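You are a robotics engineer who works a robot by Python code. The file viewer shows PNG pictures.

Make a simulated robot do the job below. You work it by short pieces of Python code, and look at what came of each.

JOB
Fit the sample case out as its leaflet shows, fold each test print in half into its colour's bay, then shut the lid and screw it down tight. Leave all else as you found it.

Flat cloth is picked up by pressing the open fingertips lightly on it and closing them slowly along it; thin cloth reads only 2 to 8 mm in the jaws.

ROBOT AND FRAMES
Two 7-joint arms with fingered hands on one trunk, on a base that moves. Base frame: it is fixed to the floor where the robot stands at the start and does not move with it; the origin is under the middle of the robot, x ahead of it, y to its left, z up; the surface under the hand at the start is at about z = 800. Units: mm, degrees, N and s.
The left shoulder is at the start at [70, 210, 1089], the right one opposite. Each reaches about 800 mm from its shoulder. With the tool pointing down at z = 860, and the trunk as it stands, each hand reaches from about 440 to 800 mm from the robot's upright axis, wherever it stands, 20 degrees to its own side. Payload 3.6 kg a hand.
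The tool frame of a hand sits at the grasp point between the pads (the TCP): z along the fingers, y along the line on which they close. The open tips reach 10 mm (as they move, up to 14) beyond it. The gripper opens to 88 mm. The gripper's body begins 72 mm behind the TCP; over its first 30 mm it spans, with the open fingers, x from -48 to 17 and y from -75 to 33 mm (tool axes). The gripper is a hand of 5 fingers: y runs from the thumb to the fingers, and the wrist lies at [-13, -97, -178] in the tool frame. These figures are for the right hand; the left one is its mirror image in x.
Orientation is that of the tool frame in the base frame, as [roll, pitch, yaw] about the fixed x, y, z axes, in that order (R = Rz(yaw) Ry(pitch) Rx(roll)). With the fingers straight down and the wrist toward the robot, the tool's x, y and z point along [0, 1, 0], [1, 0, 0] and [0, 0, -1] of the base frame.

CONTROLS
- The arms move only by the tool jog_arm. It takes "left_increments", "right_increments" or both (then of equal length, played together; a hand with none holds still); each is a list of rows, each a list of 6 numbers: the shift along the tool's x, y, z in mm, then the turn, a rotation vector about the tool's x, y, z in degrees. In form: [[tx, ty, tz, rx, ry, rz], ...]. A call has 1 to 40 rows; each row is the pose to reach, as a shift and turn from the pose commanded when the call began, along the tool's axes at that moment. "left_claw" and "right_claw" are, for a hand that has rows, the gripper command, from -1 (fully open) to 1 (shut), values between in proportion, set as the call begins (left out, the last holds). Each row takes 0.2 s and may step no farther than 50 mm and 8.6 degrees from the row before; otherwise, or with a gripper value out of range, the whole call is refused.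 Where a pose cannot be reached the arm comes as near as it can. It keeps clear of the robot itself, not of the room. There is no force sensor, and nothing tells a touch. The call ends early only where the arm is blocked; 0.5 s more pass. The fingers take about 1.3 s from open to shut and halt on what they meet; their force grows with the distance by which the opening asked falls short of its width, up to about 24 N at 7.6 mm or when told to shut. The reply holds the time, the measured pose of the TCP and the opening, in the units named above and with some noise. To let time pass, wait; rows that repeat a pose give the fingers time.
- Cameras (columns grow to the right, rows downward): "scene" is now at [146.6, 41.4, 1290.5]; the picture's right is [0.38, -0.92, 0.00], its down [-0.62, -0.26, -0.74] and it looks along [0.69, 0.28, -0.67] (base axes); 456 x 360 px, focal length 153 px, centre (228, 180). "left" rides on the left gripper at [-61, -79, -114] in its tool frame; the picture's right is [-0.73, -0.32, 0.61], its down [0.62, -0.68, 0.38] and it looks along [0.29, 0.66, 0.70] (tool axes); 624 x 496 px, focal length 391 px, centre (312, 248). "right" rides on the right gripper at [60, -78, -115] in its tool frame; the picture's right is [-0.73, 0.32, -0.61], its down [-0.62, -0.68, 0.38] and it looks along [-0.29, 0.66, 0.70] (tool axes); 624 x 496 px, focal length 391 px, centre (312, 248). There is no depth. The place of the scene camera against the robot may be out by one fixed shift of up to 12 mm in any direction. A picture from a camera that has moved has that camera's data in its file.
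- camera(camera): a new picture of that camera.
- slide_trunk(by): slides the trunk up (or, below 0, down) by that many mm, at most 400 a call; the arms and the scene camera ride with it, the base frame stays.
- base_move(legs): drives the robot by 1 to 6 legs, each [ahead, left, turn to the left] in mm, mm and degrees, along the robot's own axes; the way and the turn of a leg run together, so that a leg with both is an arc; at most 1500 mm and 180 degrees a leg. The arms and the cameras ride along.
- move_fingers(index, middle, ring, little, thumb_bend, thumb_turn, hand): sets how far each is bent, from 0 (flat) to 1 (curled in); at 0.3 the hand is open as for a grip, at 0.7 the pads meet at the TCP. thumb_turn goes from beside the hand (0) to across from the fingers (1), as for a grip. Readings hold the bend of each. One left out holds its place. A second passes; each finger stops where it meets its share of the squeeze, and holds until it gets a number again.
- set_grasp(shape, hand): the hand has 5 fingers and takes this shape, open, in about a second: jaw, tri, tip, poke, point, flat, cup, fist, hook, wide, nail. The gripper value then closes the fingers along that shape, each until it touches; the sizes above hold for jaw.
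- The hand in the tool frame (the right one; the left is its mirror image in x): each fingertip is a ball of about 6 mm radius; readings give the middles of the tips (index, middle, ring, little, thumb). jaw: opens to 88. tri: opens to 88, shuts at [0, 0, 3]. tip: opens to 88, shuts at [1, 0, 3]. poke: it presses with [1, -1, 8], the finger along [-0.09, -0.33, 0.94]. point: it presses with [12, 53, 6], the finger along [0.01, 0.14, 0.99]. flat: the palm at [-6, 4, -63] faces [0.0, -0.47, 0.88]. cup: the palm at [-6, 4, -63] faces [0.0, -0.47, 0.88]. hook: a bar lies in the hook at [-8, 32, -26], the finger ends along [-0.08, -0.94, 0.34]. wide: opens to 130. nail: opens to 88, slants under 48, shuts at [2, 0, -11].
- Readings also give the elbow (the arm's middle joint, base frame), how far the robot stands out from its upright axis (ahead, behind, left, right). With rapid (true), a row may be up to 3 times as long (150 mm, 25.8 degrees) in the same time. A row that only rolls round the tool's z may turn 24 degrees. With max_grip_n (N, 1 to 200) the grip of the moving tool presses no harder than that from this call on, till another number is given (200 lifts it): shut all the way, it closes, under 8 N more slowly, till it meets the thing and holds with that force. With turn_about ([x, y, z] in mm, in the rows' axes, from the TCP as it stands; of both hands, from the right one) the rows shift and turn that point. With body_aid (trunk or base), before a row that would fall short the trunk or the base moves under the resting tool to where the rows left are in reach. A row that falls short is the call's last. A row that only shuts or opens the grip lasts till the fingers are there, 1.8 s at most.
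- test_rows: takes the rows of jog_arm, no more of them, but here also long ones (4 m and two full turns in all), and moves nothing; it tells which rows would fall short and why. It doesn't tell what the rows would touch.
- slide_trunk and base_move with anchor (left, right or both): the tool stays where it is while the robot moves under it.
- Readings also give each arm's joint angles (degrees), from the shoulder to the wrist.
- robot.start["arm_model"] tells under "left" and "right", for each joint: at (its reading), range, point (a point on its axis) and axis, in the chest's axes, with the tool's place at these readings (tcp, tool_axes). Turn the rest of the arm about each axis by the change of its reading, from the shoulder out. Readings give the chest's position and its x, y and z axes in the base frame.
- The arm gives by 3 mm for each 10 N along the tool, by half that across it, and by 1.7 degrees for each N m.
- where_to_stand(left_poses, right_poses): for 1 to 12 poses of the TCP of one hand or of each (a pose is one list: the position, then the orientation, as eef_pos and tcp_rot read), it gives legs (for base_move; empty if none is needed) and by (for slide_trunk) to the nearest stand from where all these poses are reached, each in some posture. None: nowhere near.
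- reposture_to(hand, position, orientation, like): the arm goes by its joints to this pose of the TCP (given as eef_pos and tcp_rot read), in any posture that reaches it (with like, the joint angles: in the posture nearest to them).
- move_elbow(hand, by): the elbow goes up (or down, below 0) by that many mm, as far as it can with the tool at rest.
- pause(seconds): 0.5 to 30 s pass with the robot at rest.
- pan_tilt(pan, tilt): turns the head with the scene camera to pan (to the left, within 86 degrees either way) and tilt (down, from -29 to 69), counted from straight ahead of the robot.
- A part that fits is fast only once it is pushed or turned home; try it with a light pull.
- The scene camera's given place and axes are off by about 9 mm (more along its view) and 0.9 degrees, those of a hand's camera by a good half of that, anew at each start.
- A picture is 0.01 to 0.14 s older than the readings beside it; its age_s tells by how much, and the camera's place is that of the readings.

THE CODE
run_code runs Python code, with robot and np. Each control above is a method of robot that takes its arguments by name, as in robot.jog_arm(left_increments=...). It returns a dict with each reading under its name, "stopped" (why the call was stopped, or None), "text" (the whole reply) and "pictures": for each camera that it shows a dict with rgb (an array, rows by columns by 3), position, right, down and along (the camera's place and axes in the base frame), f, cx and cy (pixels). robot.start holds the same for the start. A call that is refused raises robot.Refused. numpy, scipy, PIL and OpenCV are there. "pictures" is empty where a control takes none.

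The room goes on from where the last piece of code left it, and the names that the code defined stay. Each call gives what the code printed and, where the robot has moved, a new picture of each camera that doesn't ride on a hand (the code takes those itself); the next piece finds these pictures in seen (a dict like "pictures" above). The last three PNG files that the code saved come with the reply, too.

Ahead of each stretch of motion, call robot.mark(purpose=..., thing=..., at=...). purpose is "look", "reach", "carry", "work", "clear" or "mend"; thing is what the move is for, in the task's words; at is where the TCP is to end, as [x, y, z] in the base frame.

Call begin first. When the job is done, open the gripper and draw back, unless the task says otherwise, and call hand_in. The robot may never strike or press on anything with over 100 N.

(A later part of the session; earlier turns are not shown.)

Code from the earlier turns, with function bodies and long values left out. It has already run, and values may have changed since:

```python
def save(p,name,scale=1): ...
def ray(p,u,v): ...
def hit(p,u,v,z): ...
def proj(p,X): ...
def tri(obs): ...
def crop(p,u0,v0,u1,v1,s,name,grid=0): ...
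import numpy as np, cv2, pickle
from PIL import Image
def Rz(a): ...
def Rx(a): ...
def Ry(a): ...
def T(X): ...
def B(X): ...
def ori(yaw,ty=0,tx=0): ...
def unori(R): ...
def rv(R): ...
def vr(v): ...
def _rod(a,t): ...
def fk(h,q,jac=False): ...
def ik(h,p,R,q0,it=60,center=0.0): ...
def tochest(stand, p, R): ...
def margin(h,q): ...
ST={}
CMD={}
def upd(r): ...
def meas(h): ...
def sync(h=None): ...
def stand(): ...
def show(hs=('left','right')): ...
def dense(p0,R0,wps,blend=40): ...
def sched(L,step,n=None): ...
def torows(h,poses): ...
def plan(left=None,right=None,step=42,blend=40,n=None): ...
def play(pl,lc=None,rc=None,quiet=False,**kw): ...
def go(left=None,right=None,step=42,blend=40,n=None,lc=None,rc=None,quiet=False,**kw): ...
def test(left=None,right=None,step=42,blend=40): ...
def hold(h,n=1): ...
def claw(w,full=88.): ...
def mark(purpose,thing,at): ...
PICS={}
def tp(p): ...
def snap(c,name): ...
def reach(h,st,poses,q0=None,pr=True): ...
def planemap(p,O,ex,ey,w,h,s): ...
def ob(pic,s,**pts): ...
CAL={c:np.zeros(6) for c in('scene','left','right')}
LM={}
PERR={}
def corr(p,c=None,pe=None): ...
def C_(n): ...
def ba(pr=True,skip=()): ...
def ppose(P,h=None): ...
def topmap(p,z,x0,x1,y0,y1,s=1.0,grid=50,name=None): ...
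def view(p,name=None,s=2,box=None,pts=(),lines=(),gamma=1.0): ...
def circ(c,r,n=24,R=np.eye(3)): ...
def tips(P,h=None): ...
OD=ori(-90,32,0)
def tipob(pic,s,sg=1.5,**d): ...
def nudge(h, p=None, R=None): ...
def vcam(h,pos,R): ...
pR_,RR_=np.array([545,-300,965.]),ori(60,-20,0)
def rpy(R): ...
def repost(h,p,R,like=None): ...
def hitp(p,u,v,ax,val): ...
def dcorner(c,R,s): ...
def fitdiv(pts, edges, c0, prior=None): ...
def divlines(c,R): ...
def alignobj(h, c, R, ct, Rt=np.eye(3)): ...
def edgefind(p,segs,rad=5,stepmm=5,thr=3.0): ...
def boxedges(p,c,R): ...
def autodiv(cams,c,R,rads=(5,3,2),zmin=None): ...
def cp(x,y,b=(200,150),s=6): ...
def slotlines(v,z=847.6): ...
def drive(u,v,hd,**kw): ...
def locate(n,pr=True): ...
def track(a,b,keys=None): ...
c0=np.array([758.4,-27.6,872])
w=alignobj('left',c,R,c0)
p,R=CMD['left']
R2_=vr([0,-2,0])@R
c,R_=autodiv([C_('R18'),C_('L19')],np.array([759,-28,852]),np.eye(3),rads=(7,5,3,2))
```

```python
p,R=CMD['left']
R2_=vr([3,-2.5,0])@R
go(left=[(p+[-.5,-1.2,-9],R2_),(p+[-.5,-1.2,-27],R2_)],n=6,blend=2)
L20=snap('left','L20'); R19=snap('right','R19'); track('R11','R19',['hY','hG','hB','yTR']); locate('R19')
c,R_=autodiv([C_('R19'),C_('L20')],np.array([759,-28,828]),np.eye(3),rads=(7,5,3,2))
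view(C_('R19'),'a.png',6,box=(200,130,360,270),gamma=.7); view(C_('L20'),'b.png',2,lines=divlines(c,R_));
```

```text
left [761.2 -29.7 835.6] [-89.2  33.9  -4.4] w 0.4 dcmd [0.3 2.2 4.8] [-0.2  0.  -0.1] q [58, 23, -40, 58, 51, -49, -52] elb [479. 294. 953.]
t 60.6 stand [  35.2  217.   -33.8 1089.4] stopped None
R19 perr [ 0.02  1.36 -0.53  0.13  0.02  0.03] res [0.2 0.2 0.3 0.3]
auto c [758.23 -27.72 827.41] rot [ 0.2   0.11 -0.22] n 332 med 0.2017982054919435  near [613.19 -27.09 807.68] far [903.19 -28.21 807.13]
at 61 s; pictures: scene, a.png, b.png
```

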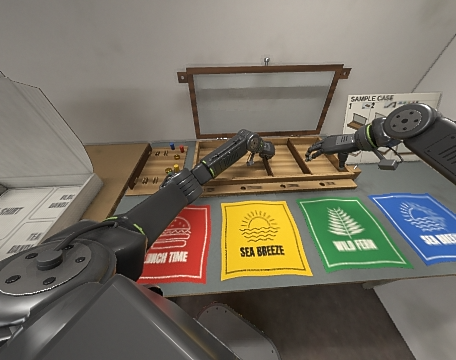

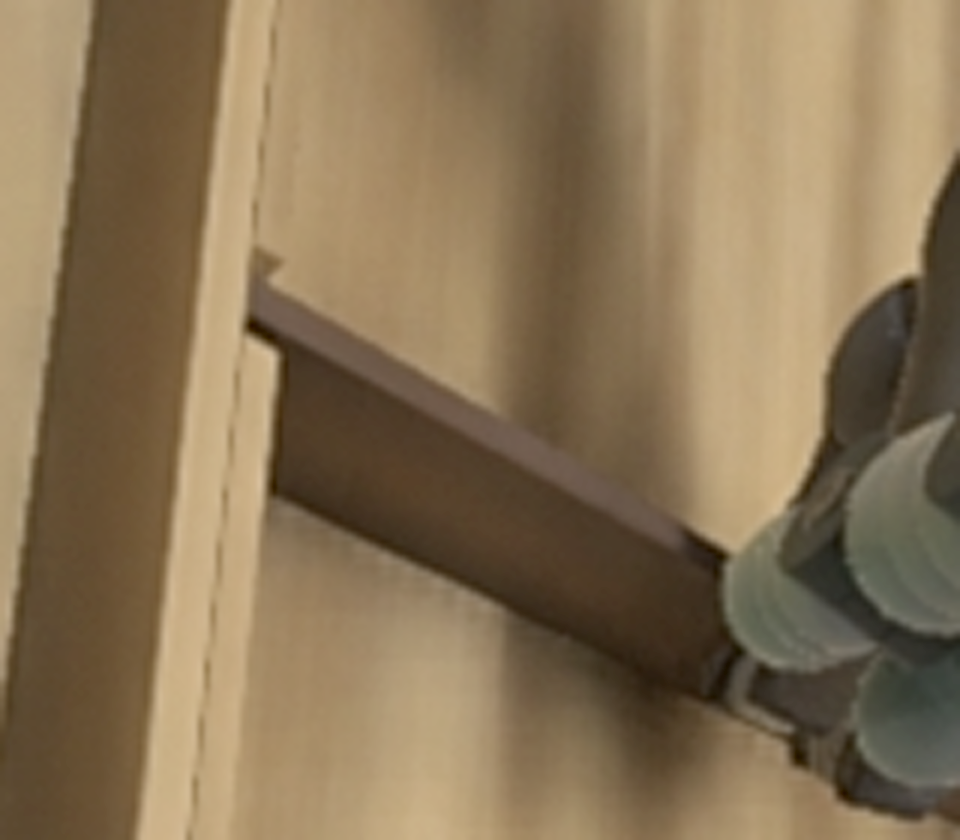

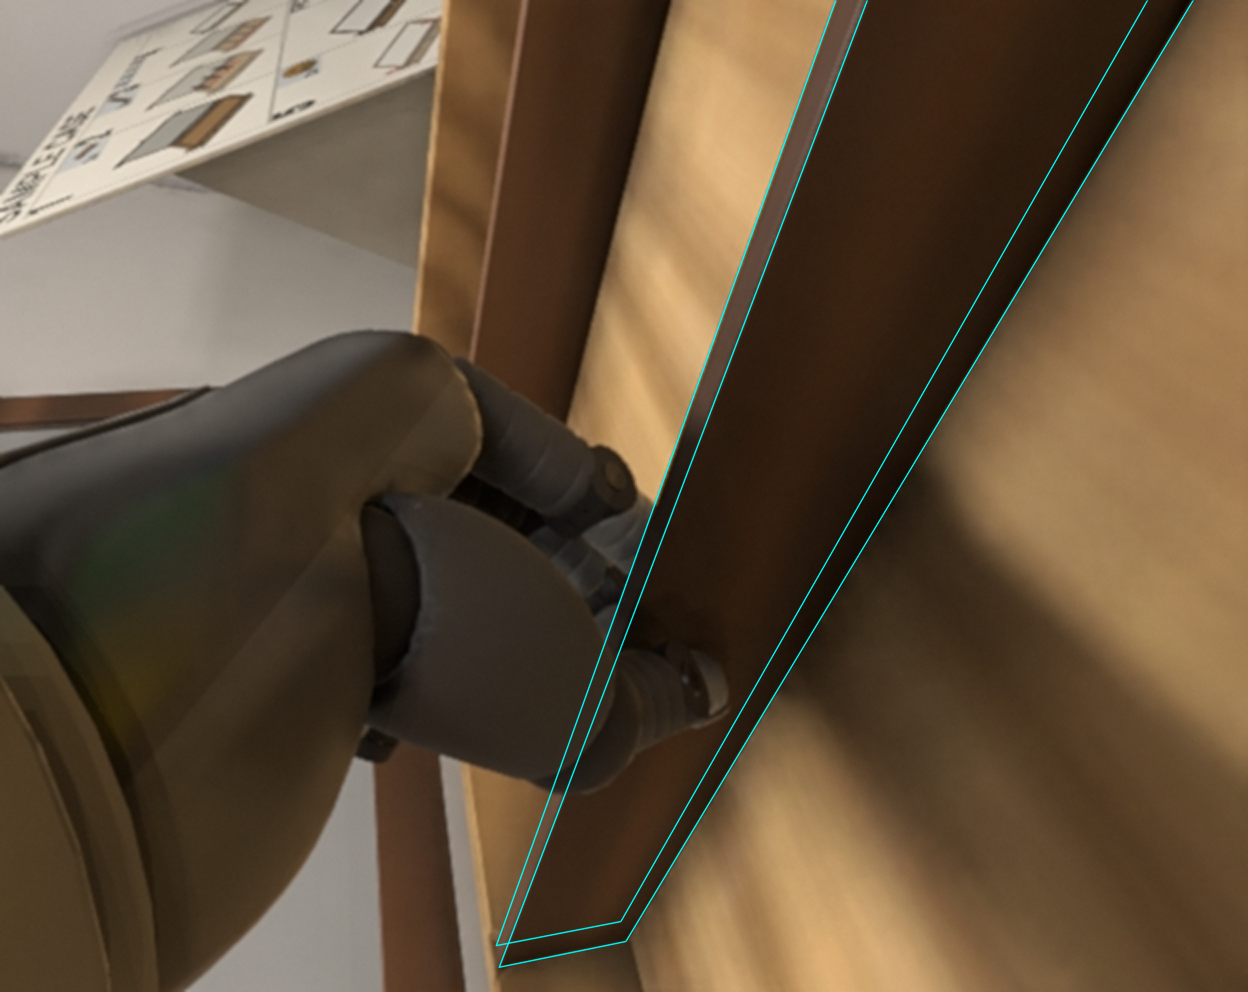

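```python
print(tri([(C_('S5'),8/3,268/3),(C_('S6'),122/3,262/3)]))
print(tri([(C_('S5'),210/3,525/3),(C_('S6'),284/3,519/3)]))
OD3=ori(-90,32,6)
reach('left',stand(),[((740,553,880),OD3),((762,553,833),OD3)])
mark("clear","second divider",(750,-20,905))
p,R=CMD['left']
pl=[(p+[0,0,2],R),(p+[0,0,4],R)]+plan(left=[(p+[-6,0,40],R),((745,10,905),OD)],step=30)['left']
play({'left':pl},lc=claw(22),quiet=True)
mark("reach","third divider",(762,553,833))
go(left=[((738,460,905),OD),((741,552,878),OD3)],right=[((540,10,963),RR_)])
L21=snap('left','L21'); R20=snap('right','R20'); S7=snap('scene','S7')
c2=np.array([763,553,825.])
view(C_('L21'),'a.png',2,pts=list(LM.values()),lines=divlines(c2,np.eye(3))); view(C_('R20'),'b.png',2,pts=list(LM.values()),lines=slotlines(134.4)); view(C_('S7'),'c.png',3);
```

```text
(array([ 643.55,  628.59, 1172.56]), [array([-0., -0.]), array([0., 0.])])
(array([630.9 , 657.43, 893.87]), [array([0. , 0.2]), array([-0. , -0.2])])
   [740 553 880] [-90.  32.   6.] q [65, 99, -80, 69, 138, -51, -114] e 0.0 0.0 m 26 elb [ 365.  617. 1104.]
   [762 553 833] [-90.  32.   6.] q [61, 91, -83, 58, 146, -50, -123] e 0.0 0.0 m 18 elb [ 396.  596. 1083.]
left [742.7 555.6 881.2] [-90.4  31.8   6. ] w 21.8 dcmd [1.7 3.6 3.2] [ 0.   0.2 -0.4] q [33, 101, -56, 68, 150, -49, -120] elb [ 374.  611. 1128.]
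right [539.8   8.6 965.1] [ 59.9 -19.8   0. ] w 87.6 dcmd [-0.2 -1.4  2.1] [ 0.1  0.2 -0.1] q [92, 14, -84, 85, 90, -55, -29] elb [ 202. -204. 1106.]
t 66.5 stand [  34.6  219.2  -33.9 1088.3] stopped None
at 66 s; pictures: scene, a.png, b.png, c.png
```

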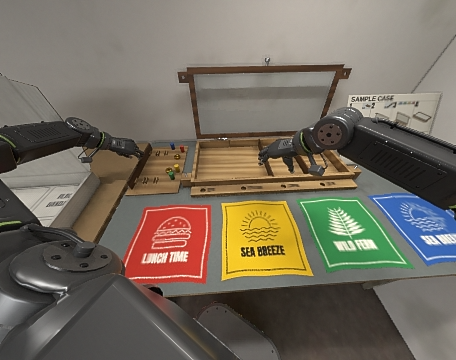

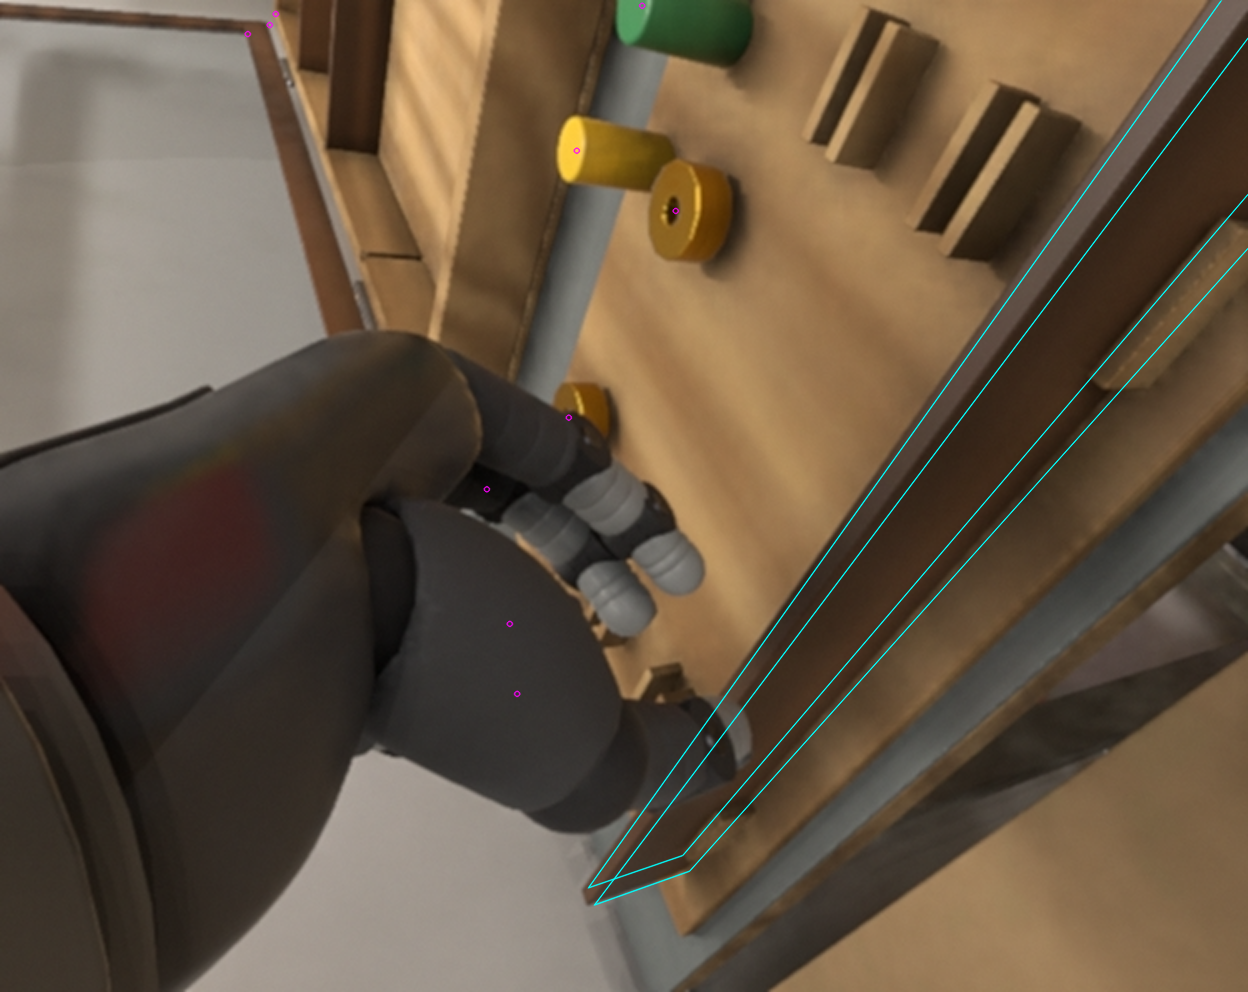

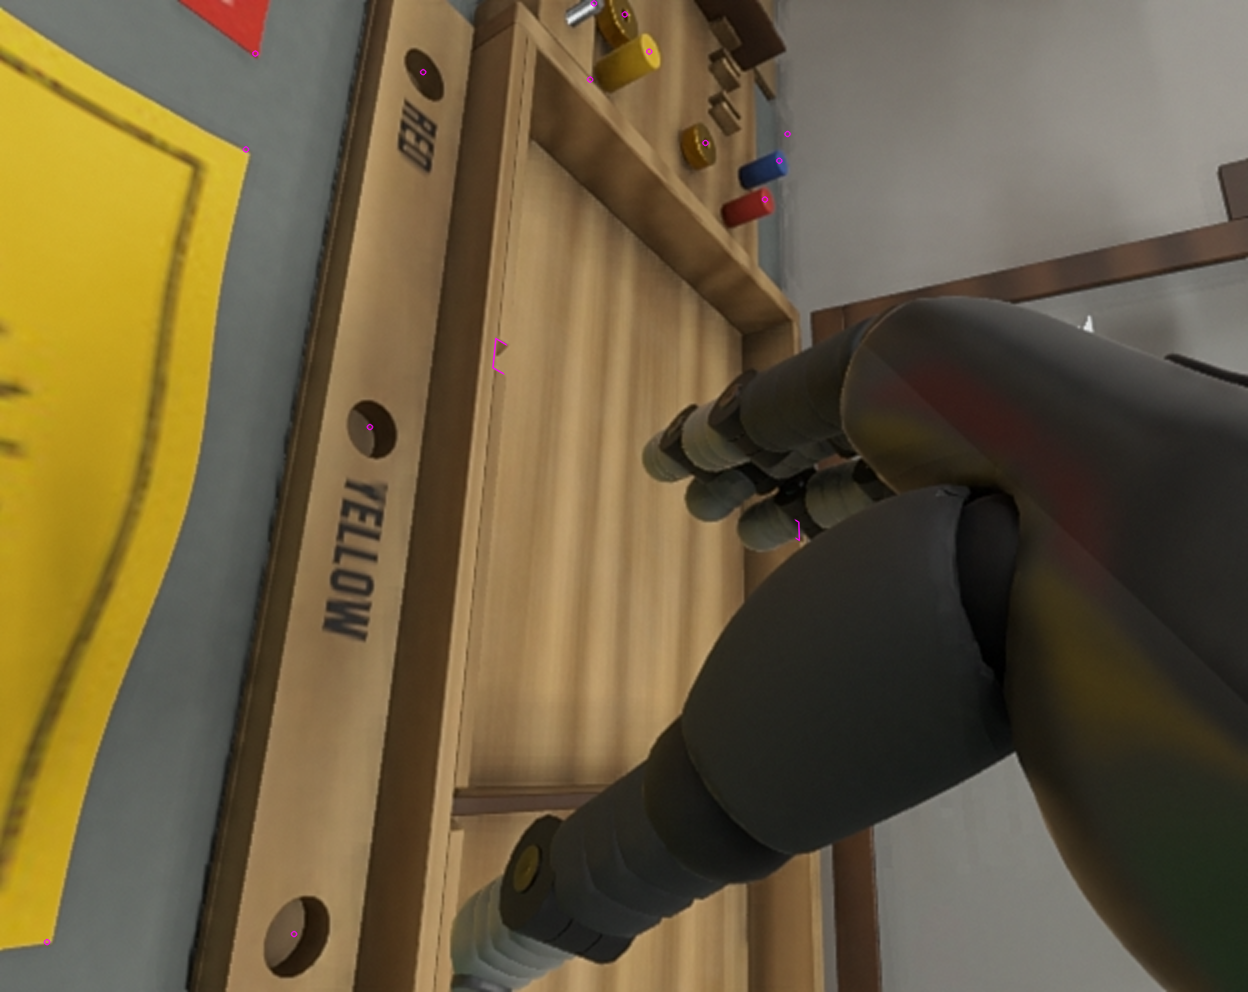

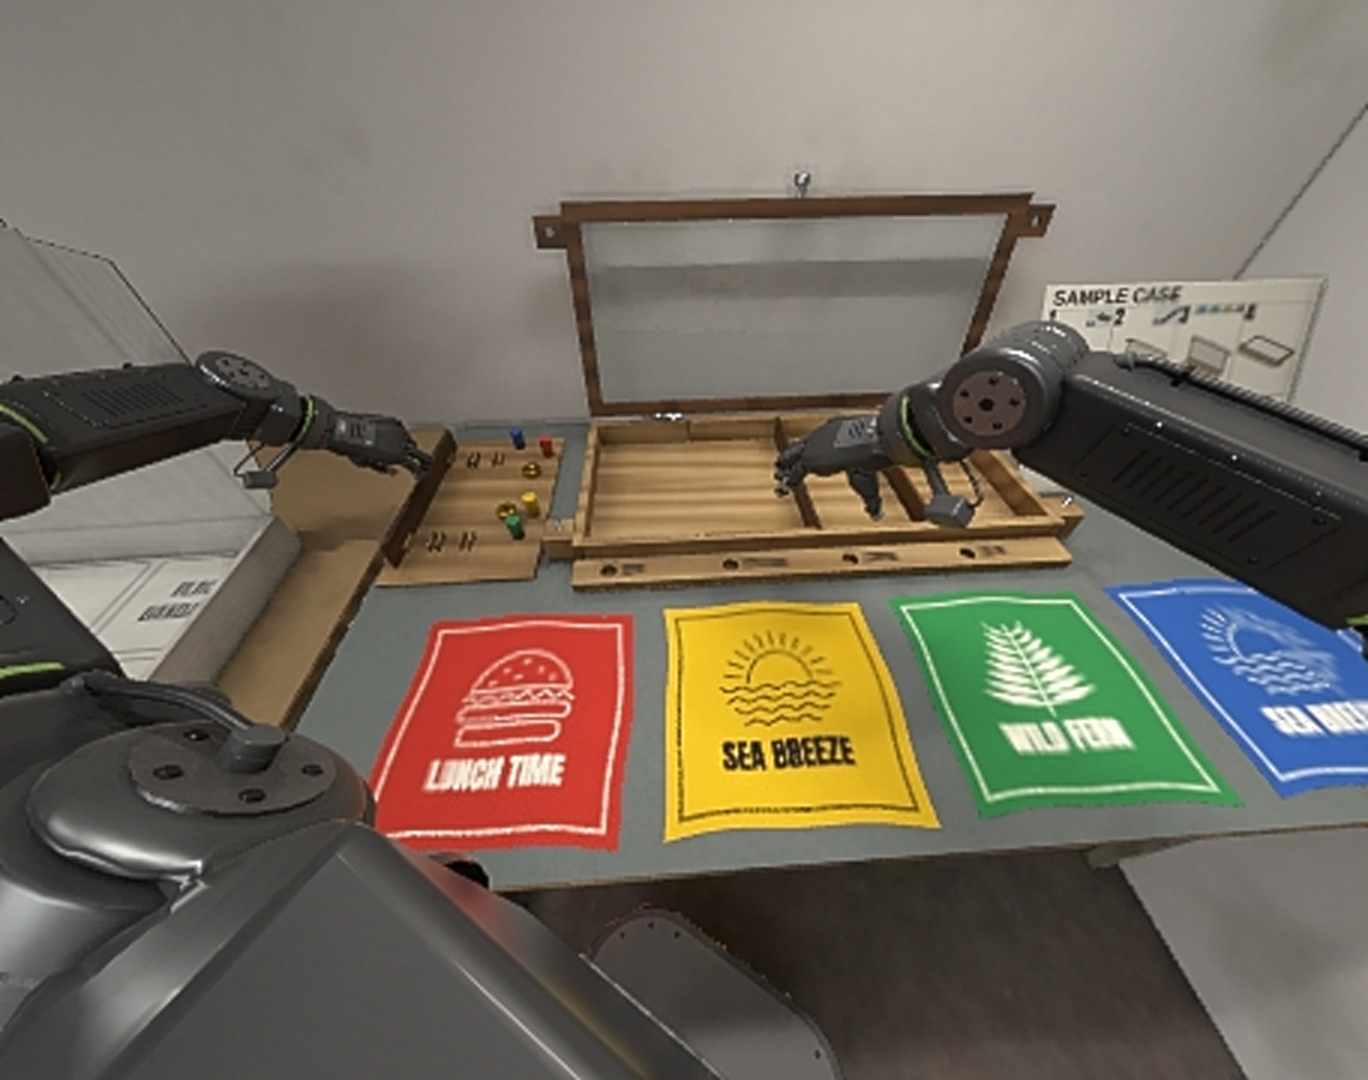

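```python
for n in('S5','S6','S7'):
    pass
ob('S5',3,earR=(976,221),earL=(486,235),knob=(739,181),lfTL=(986,287),hG=(787,563),hB=(907,556),gTL=(824,601))
ob('S6',3,earR=(1035,221),earL=(549,232),knob=(801,180),lfTL=(1045,285),hG=(849,558),hB=(967,552),hR=(608,570),hY=(730,564),gTL=(890,596),rTR=(634,615))
ob('S7',3,earR=(1036,221),earL=(550,232),knob=(802,180),lfTL=(1046,285),hG=(850,558),hB=(968,552),hR=(609,570),hY=(730,564),gTL=(891,596),rTR=(635,615))
for n in('S5','S6','S7'): locate(n)
s1=corr(PICS['S1'])
print('root',tri([(s1,470/3,220/3),(C_('S6'),20/3,232/3)]))
print('flap top',tri([(C_('S5'),8/3,268/3),(C_('S6'),122/3,262/3)]))
for n,uv in(('S3',(248,557)),('S5',(248,557)),('S6',(312,546)),('S7',(301,541))): print(n,hit(C_(n),uv[0]/3,uv[1]/3,800))
ims=[view(C_(n),None,5,box=(0,50,130,250),gamma=.9) for n in('S5','S6','S7')]
Image.fromarray(np.hstack(ims)).save('a.png')
view(s1,'b.png',7,box=(90,40,220,180))
st=stand(); p,R,pts=fk('left',ST['left_joint angles']); print('wrist',Rz(st[2])@pts[5]+[st[0],st[1],st[3]])
```

```text
S5 perr [-0.61  0.09  0.13 -0.   -0.   -0.04] res [0.4 0.4 0.2 0.3 0.3 0.1 0.6]
S6 perr [-0.19  0.23  0.    0.06  0.02 -0.04] res [0.2 0.1 0.2 0.  0.4 0.3 0.2 0.2 0.9 0.9]
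S7 perr [-0.24  0.34 -0.    0.09  0.02 -0.02] res [0.2 0.1 0.2 0.  0.4 0.2 0.1 0.4 1.  1. ]
root (array([ 670.72,  718.07, 1187.41]), [array([-0.2, -1. ]), array([1.3, 1.6])])
flap top (array([ 643.09,  628.1 , 1172.88]), [array([-0.1, -0.1]), array([0. , 0.1])])
S3 [667.93 698.6  800.  ]
S5 [668.46 695.94 800.  ]
S6 [677.66 700.18 800.  ]
S7 [689.3  722.94 800.  ]
wrist [ 654.47  632.14 1049.62]
at 66 s; pictures: a.png, b.png
```

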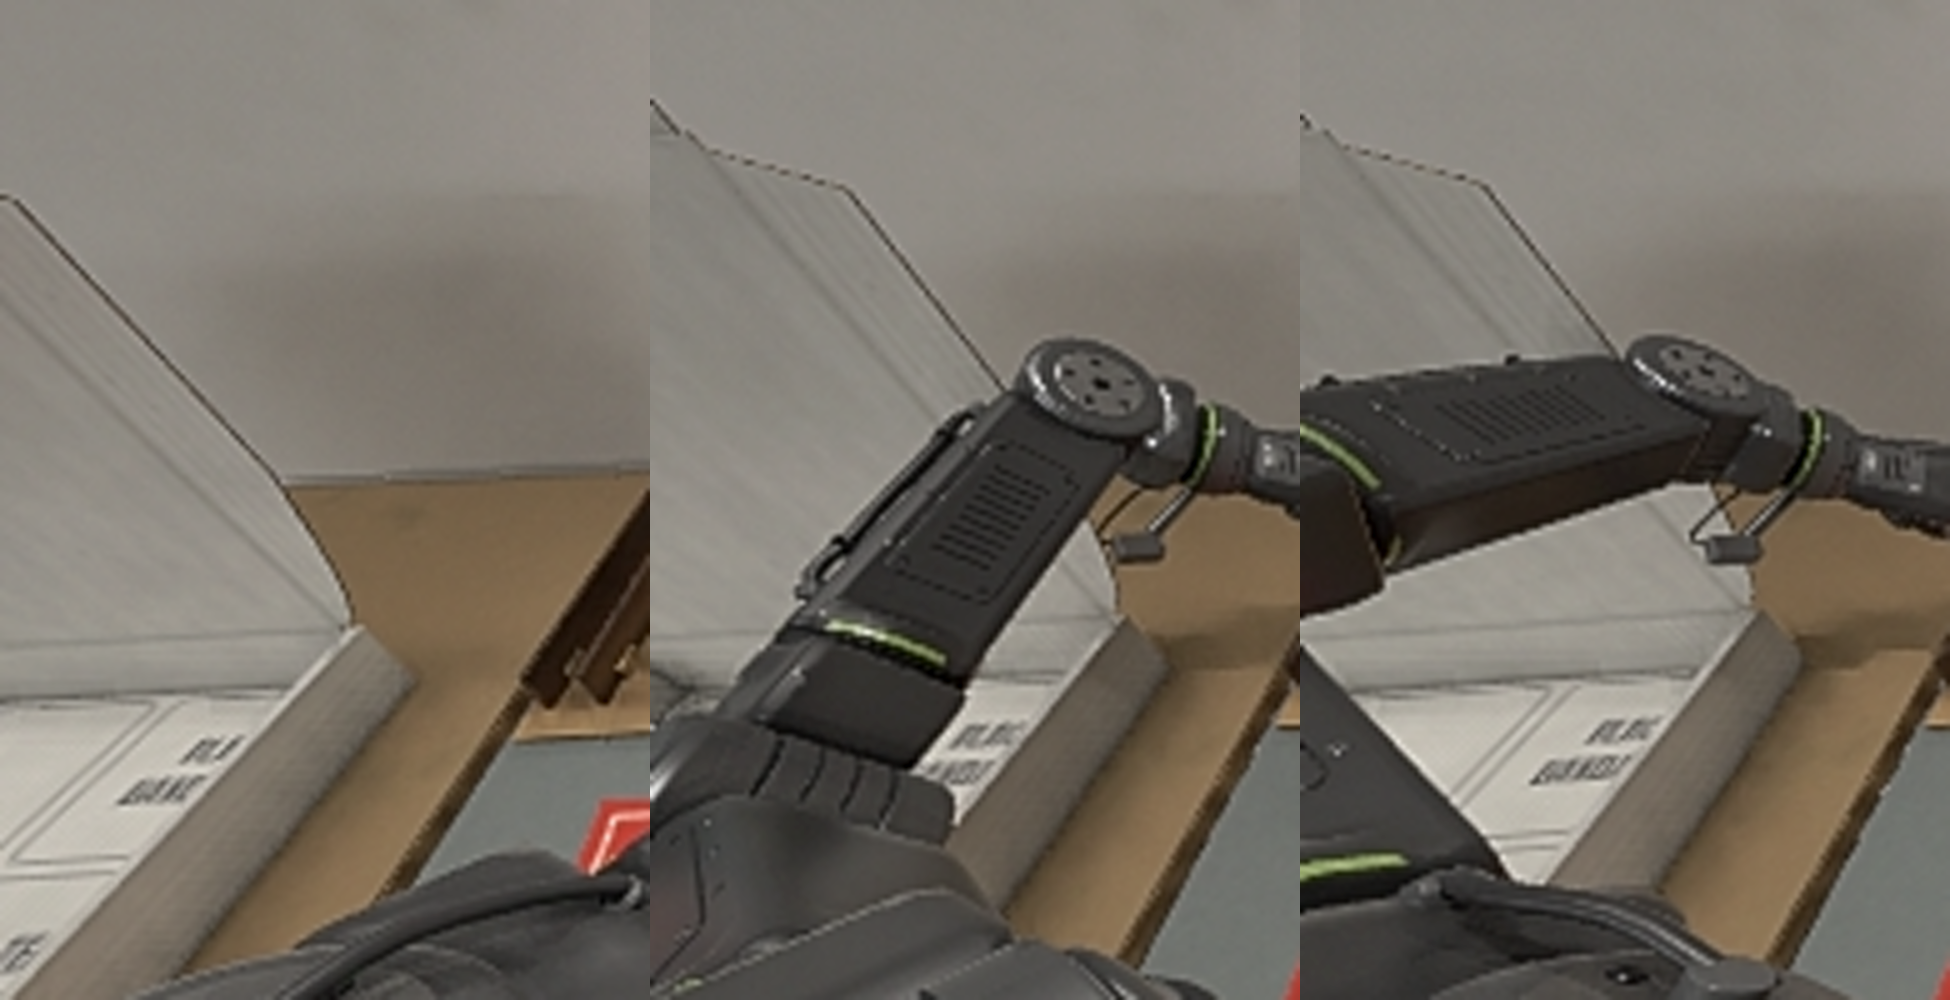

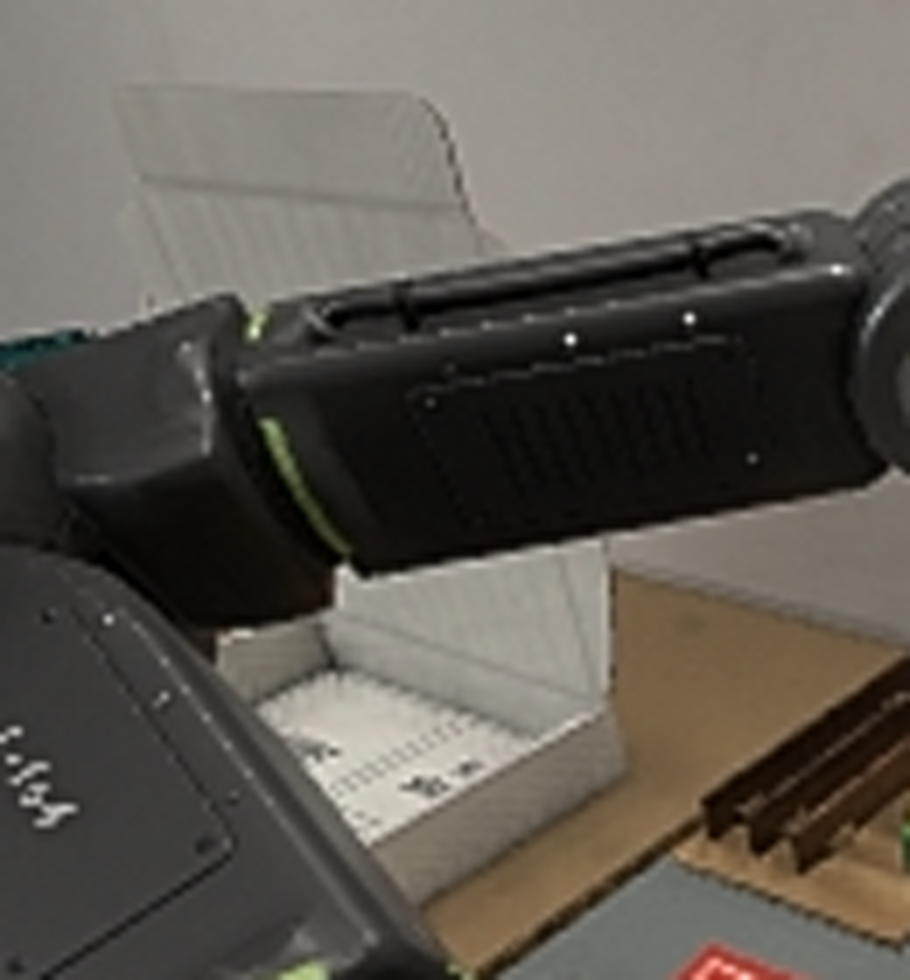

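```python
OD3=ori(-90,33,16)
for p in [(745,551,868),(760,552,833),(755,530,912)]:
    q,e,er,pts=ik('left',*tochest(stand(),p,OD3),ST['left_joint angles']); print('wrist',Rz(st[2])@pts[5]+[st[0],st[1],st[3]],e)
g=np.array([760.5,549.8,832.])
go(left=[((743,550,872),ori(-90,33,14)),(g+[-6,0,22],OD3),(g,OD3)],step=25,blend=12)
L22=snap('left','L22'); S8=snap('scene','S8')
view(C_('L22'),'a.png',2,pts=list(tips(L22)),lines=divlines(np.array([763,552.5,825.]),np.eye(3)))
Image.fromarray(np.hstack([view(C_(n),None,5,box=(0,50,160,250),gamma=.9) for n in('S7','S8')])).save('b.png')
```

```text
wrist [ 647.94  595.23 1040.72] 8.2378707346843e-06
wrist [ 662.94  596.23 1005.72] 1.7408154522885095e-05
wrist [ 657.95  574.22 1084.73] 4.219253537434577e-05
left [762.1 554.3 835. ] [-90.   32.8  15.7] w 21.8 dcmd [1.6 4.5 3. ] [-0.3  0.2 -0.2] q [25, 96, -50, 70, 134, -38, -108] elb [ 387.  602. 1106.]
t 68.6 stand [  34.7  219.2  -33.9 1088.3] stopped None
at 69 s; pictures: scene, a.png, b.png
```

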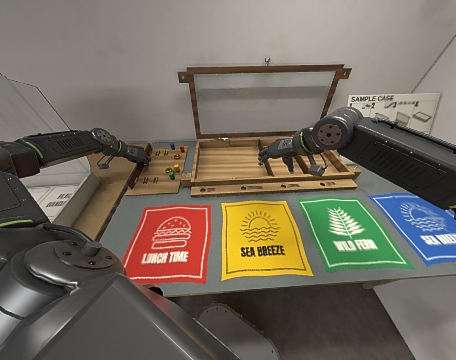

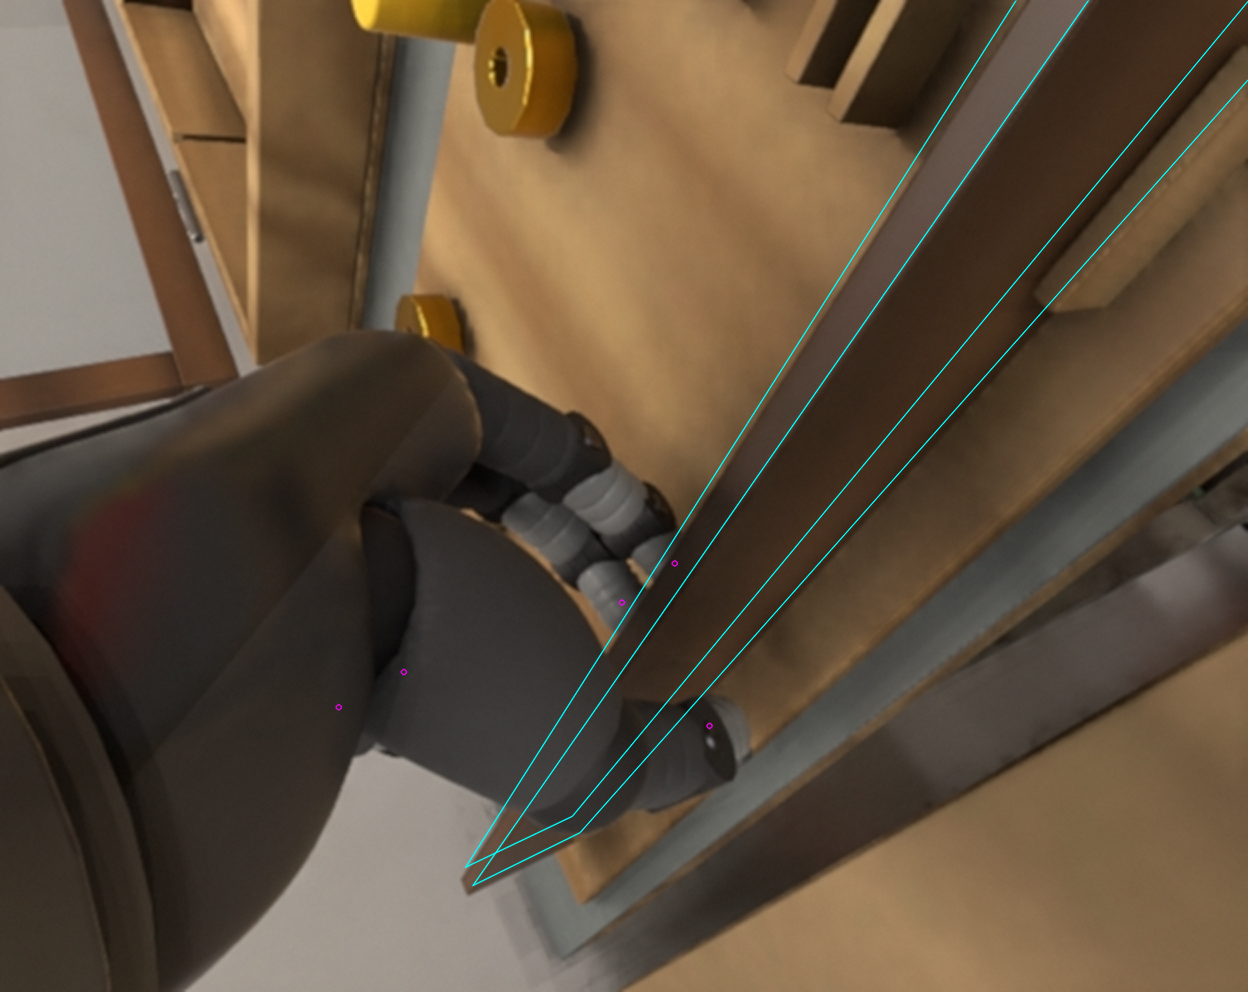

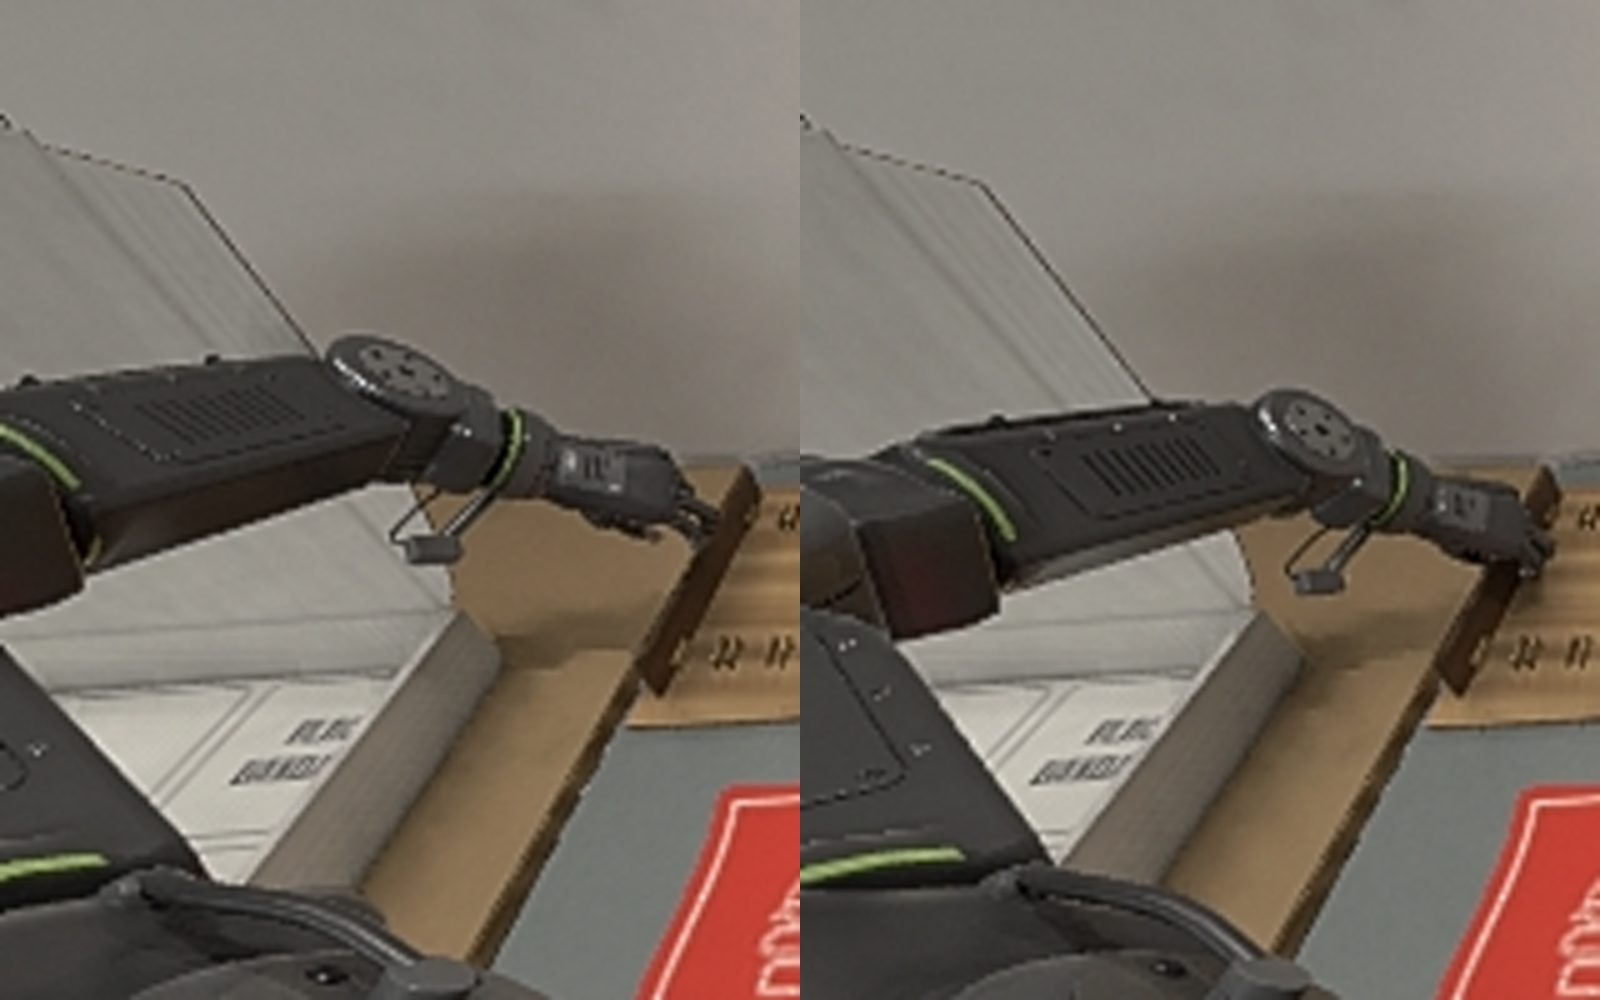

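```python
p=CMD['left'][0]+[1,-2,-1]
play({'left':[(p,OD3)]*3},lc=1,max_grip_n=12)
print(ST['left_fingertips'])
mark("carry","third divider",(758,134,835))
go(left=[(p+[0,0,30],OD3),(p+[-3,-25,72],OD3),((755,440,915),OD3),((755,330,915),OD3)],step=30,blend=15)
print(ST['left_fingertips'])
L23=snap('left','L23'); S9=snap('scene','S9'); R21=snap('right','R21')
c0=meas('left')[0]+[2,0,-9]
view(C_('L23'),'a.png',2,lines=divlines(c0,np.eye(3))); view(C_('R21'),'b.png',2,lines=divlines(c0,np.eye(3)));
```

```text
left [763.3 551.8 833.7] [-90.   32.8  15.7] w 3.9 dcmd [1.8 4.  2.7] [-0.3  0.2 -0.2] q [25, 96, -49, 70, 133, -38, -107] elb [ 389.  603. 1106.]
t 69.7 stand [  34.6  219.   -33.9 1088.3] stopped None
[[-7.9, 8.1, 3.1], [7.6, 7.2, 4.1], [20.7, -5.9, -47.2], [30.7, -6.9, -51.8], [-0.4, -9.0, 3.7]]
left [757.2 331.8 917.7] [-90.2  32.8  15.9] w 1.5 dcmd [2.2 1.8 2.7] [-0.1  0.2 -0.3] q [33, 71, -17, 94, 70, -69, -53] elb [ 433.  549. 1017.]
t 72.6 stand [  35.   218.6  -33.9 1087.8] stopped None
[[-7.3, 4.9, 3.8], [7.2, 7.7, 2.2], [21.1, -5.2, -54.5], [30.9, -5.3, -60.1], [-0.3, -7.3, 2.3]]
at 73 s; pictures: scene, a.png, b.png
```

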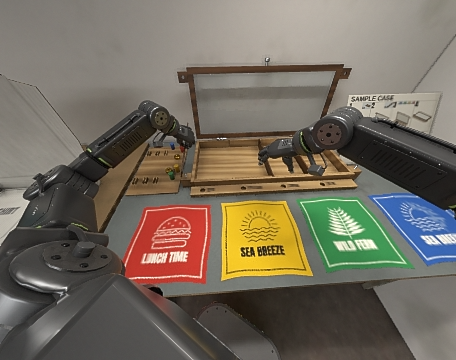

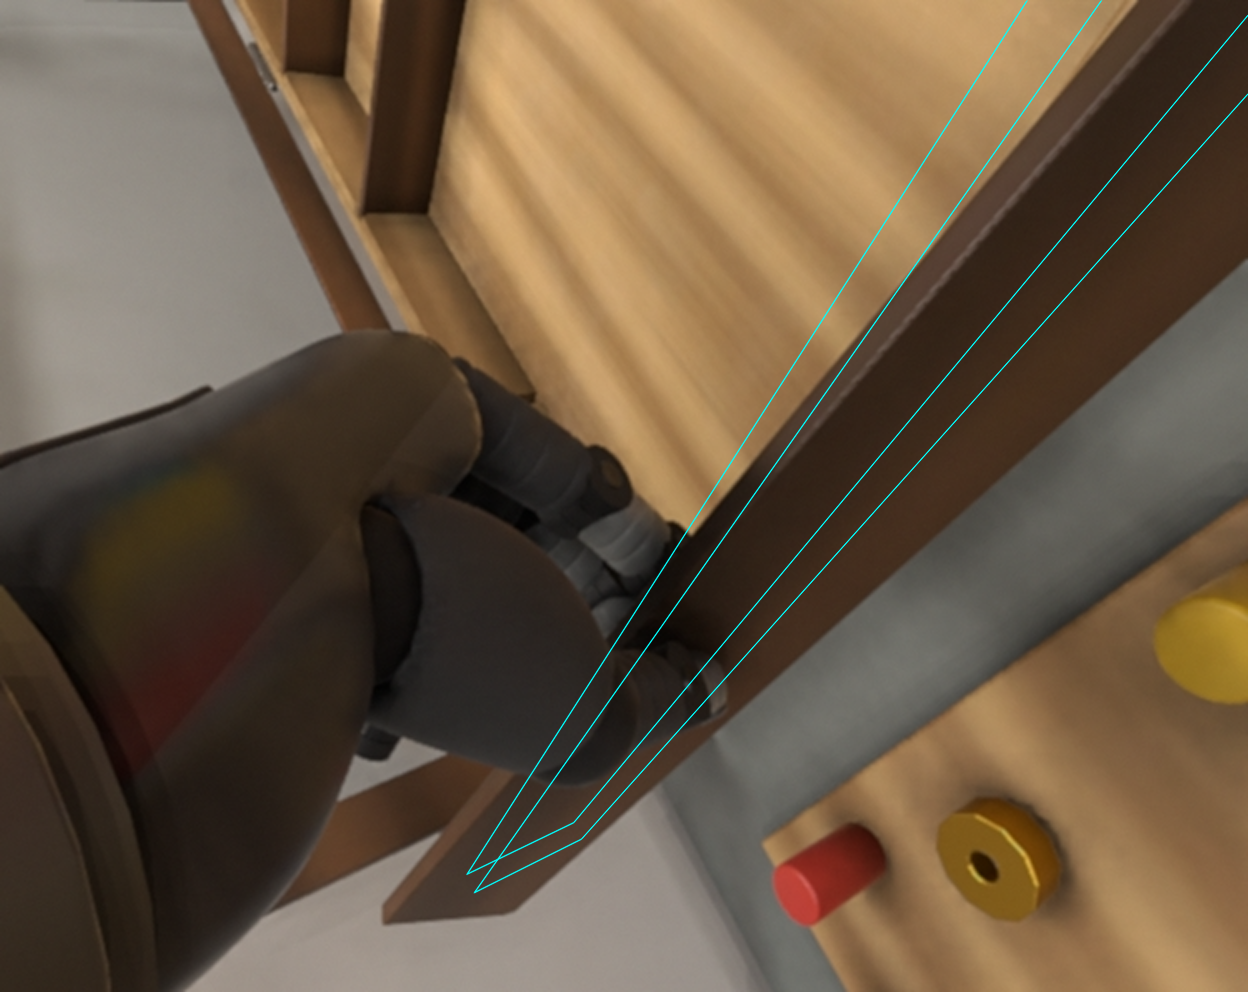

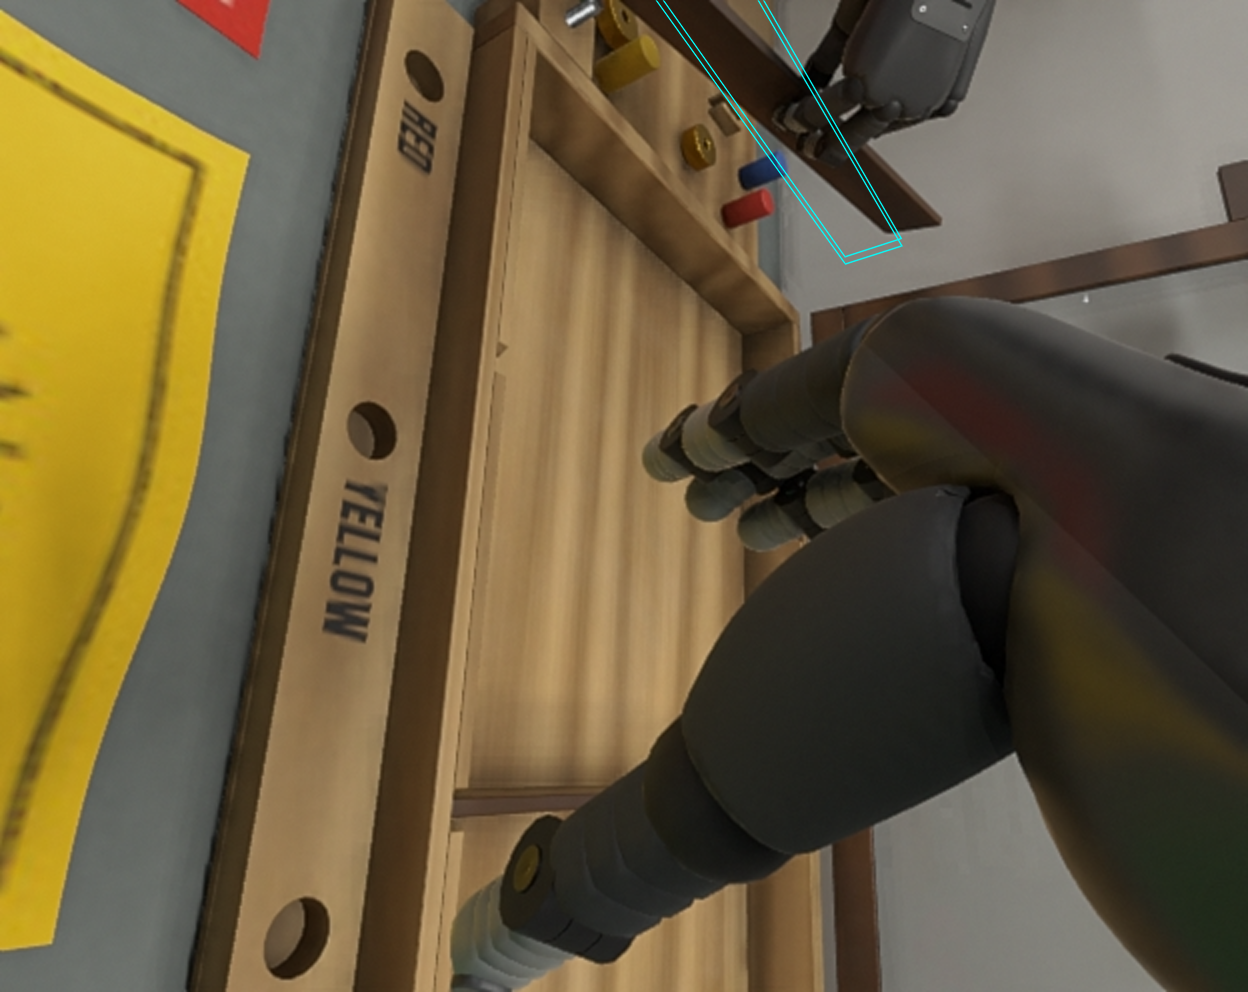

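```python
ob('R20',2,hR=(424,75),hY=(372,430),hG=(297,937),rTR=(258,58),yTL=(249,153),yTR=(51,944),pY=(650,53),pR=(766,202),pB=(780,164),nutA=(707,146),stL=(594,6))
ob('L21',2,pY=(571,150),nutB=(671,211),lidBR=(266,23),lidBRi=(245,34))
ob('L22',2,nutB=(498,67))
ob('L23',2,nutA=(983,867),pR=(797,895))
ba(pr=False); print(CAL,PERR['L23'],PERR['R20'])
track('R20','R21',['hR','hY','hG','yTL','yTR']); locate('R21')
r3,l5=C_('R21'),C_('L23')
c,R=fitdiv([(l5,(1,1,1),(193.5,462)),(l5,(1,-1,1),(191.5,454)),(r3,(1,-1,1),(470,112.5))],
 [(l5,(1,1),(596,0)),(l5,(-1,1),(570,0)),(l5,(1,-1),(624,127.5)),(l5,(1,-1),(259,455)),(r3,(-1,-1),(315,0)),(r3,(-1,-1),(440,114)),(r3,(1,1),(362,0))],c0)
c,R=autodiv([r3,l5],c,R,rads=(3,2))
view(l5,'a.png',2,lines=divlines(c,R)); view(r3,'b.png',4,box=(270,0,520,160),lines=divlines(c,R))
Image.fromarray(np.hstack([view(C_(n),None,5,box=(0,50,160,250),gamma=.9) for n in('S8','S9')])).save('c.png')
```

```text
{'scene': array([ 3.8 ,  5.67,  6.59,  0.39, -0.49,  0.2 ]), 'left': array([-6.46,  0.45, -3.  ,  0.57, -0.68,  0.15]), 'right': array([ 0.27,  0.04,  6.86, -0.39, -0.15,  0.19])} [-0.26 -0.22 -0.42 -0.02  0.07 -0.02] [-0.27 -0.25  0.14 -0.02  0.02  0.03]
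R21 perr [-0.39 -0.31  0.21 -0.02  0.01  0.02] res [0.3 0.2 0.  0.3 0.1]
fit c [753.62 335.5  910.31] rot [ 17.05 -10.83   2.01] res [-1.2  2.1  0.4 -1.1 -0.9 -0.1  0.6 -1.3  0.4  0.  -2.6 -1.   0.7]
 near bottom [614.87 340.44 863.96] far bottom [899.57 342.35 919.12]
auto c [753.32 335.28 910.2 ] rot [ 17.8  -11.14   2.06] n 410 med 0.25146415725775983  near [614.81 340.65 863.16] far [899.21 342.19 919.9 ]
at 73 s; pictures: a.png, b.png, c.png
```

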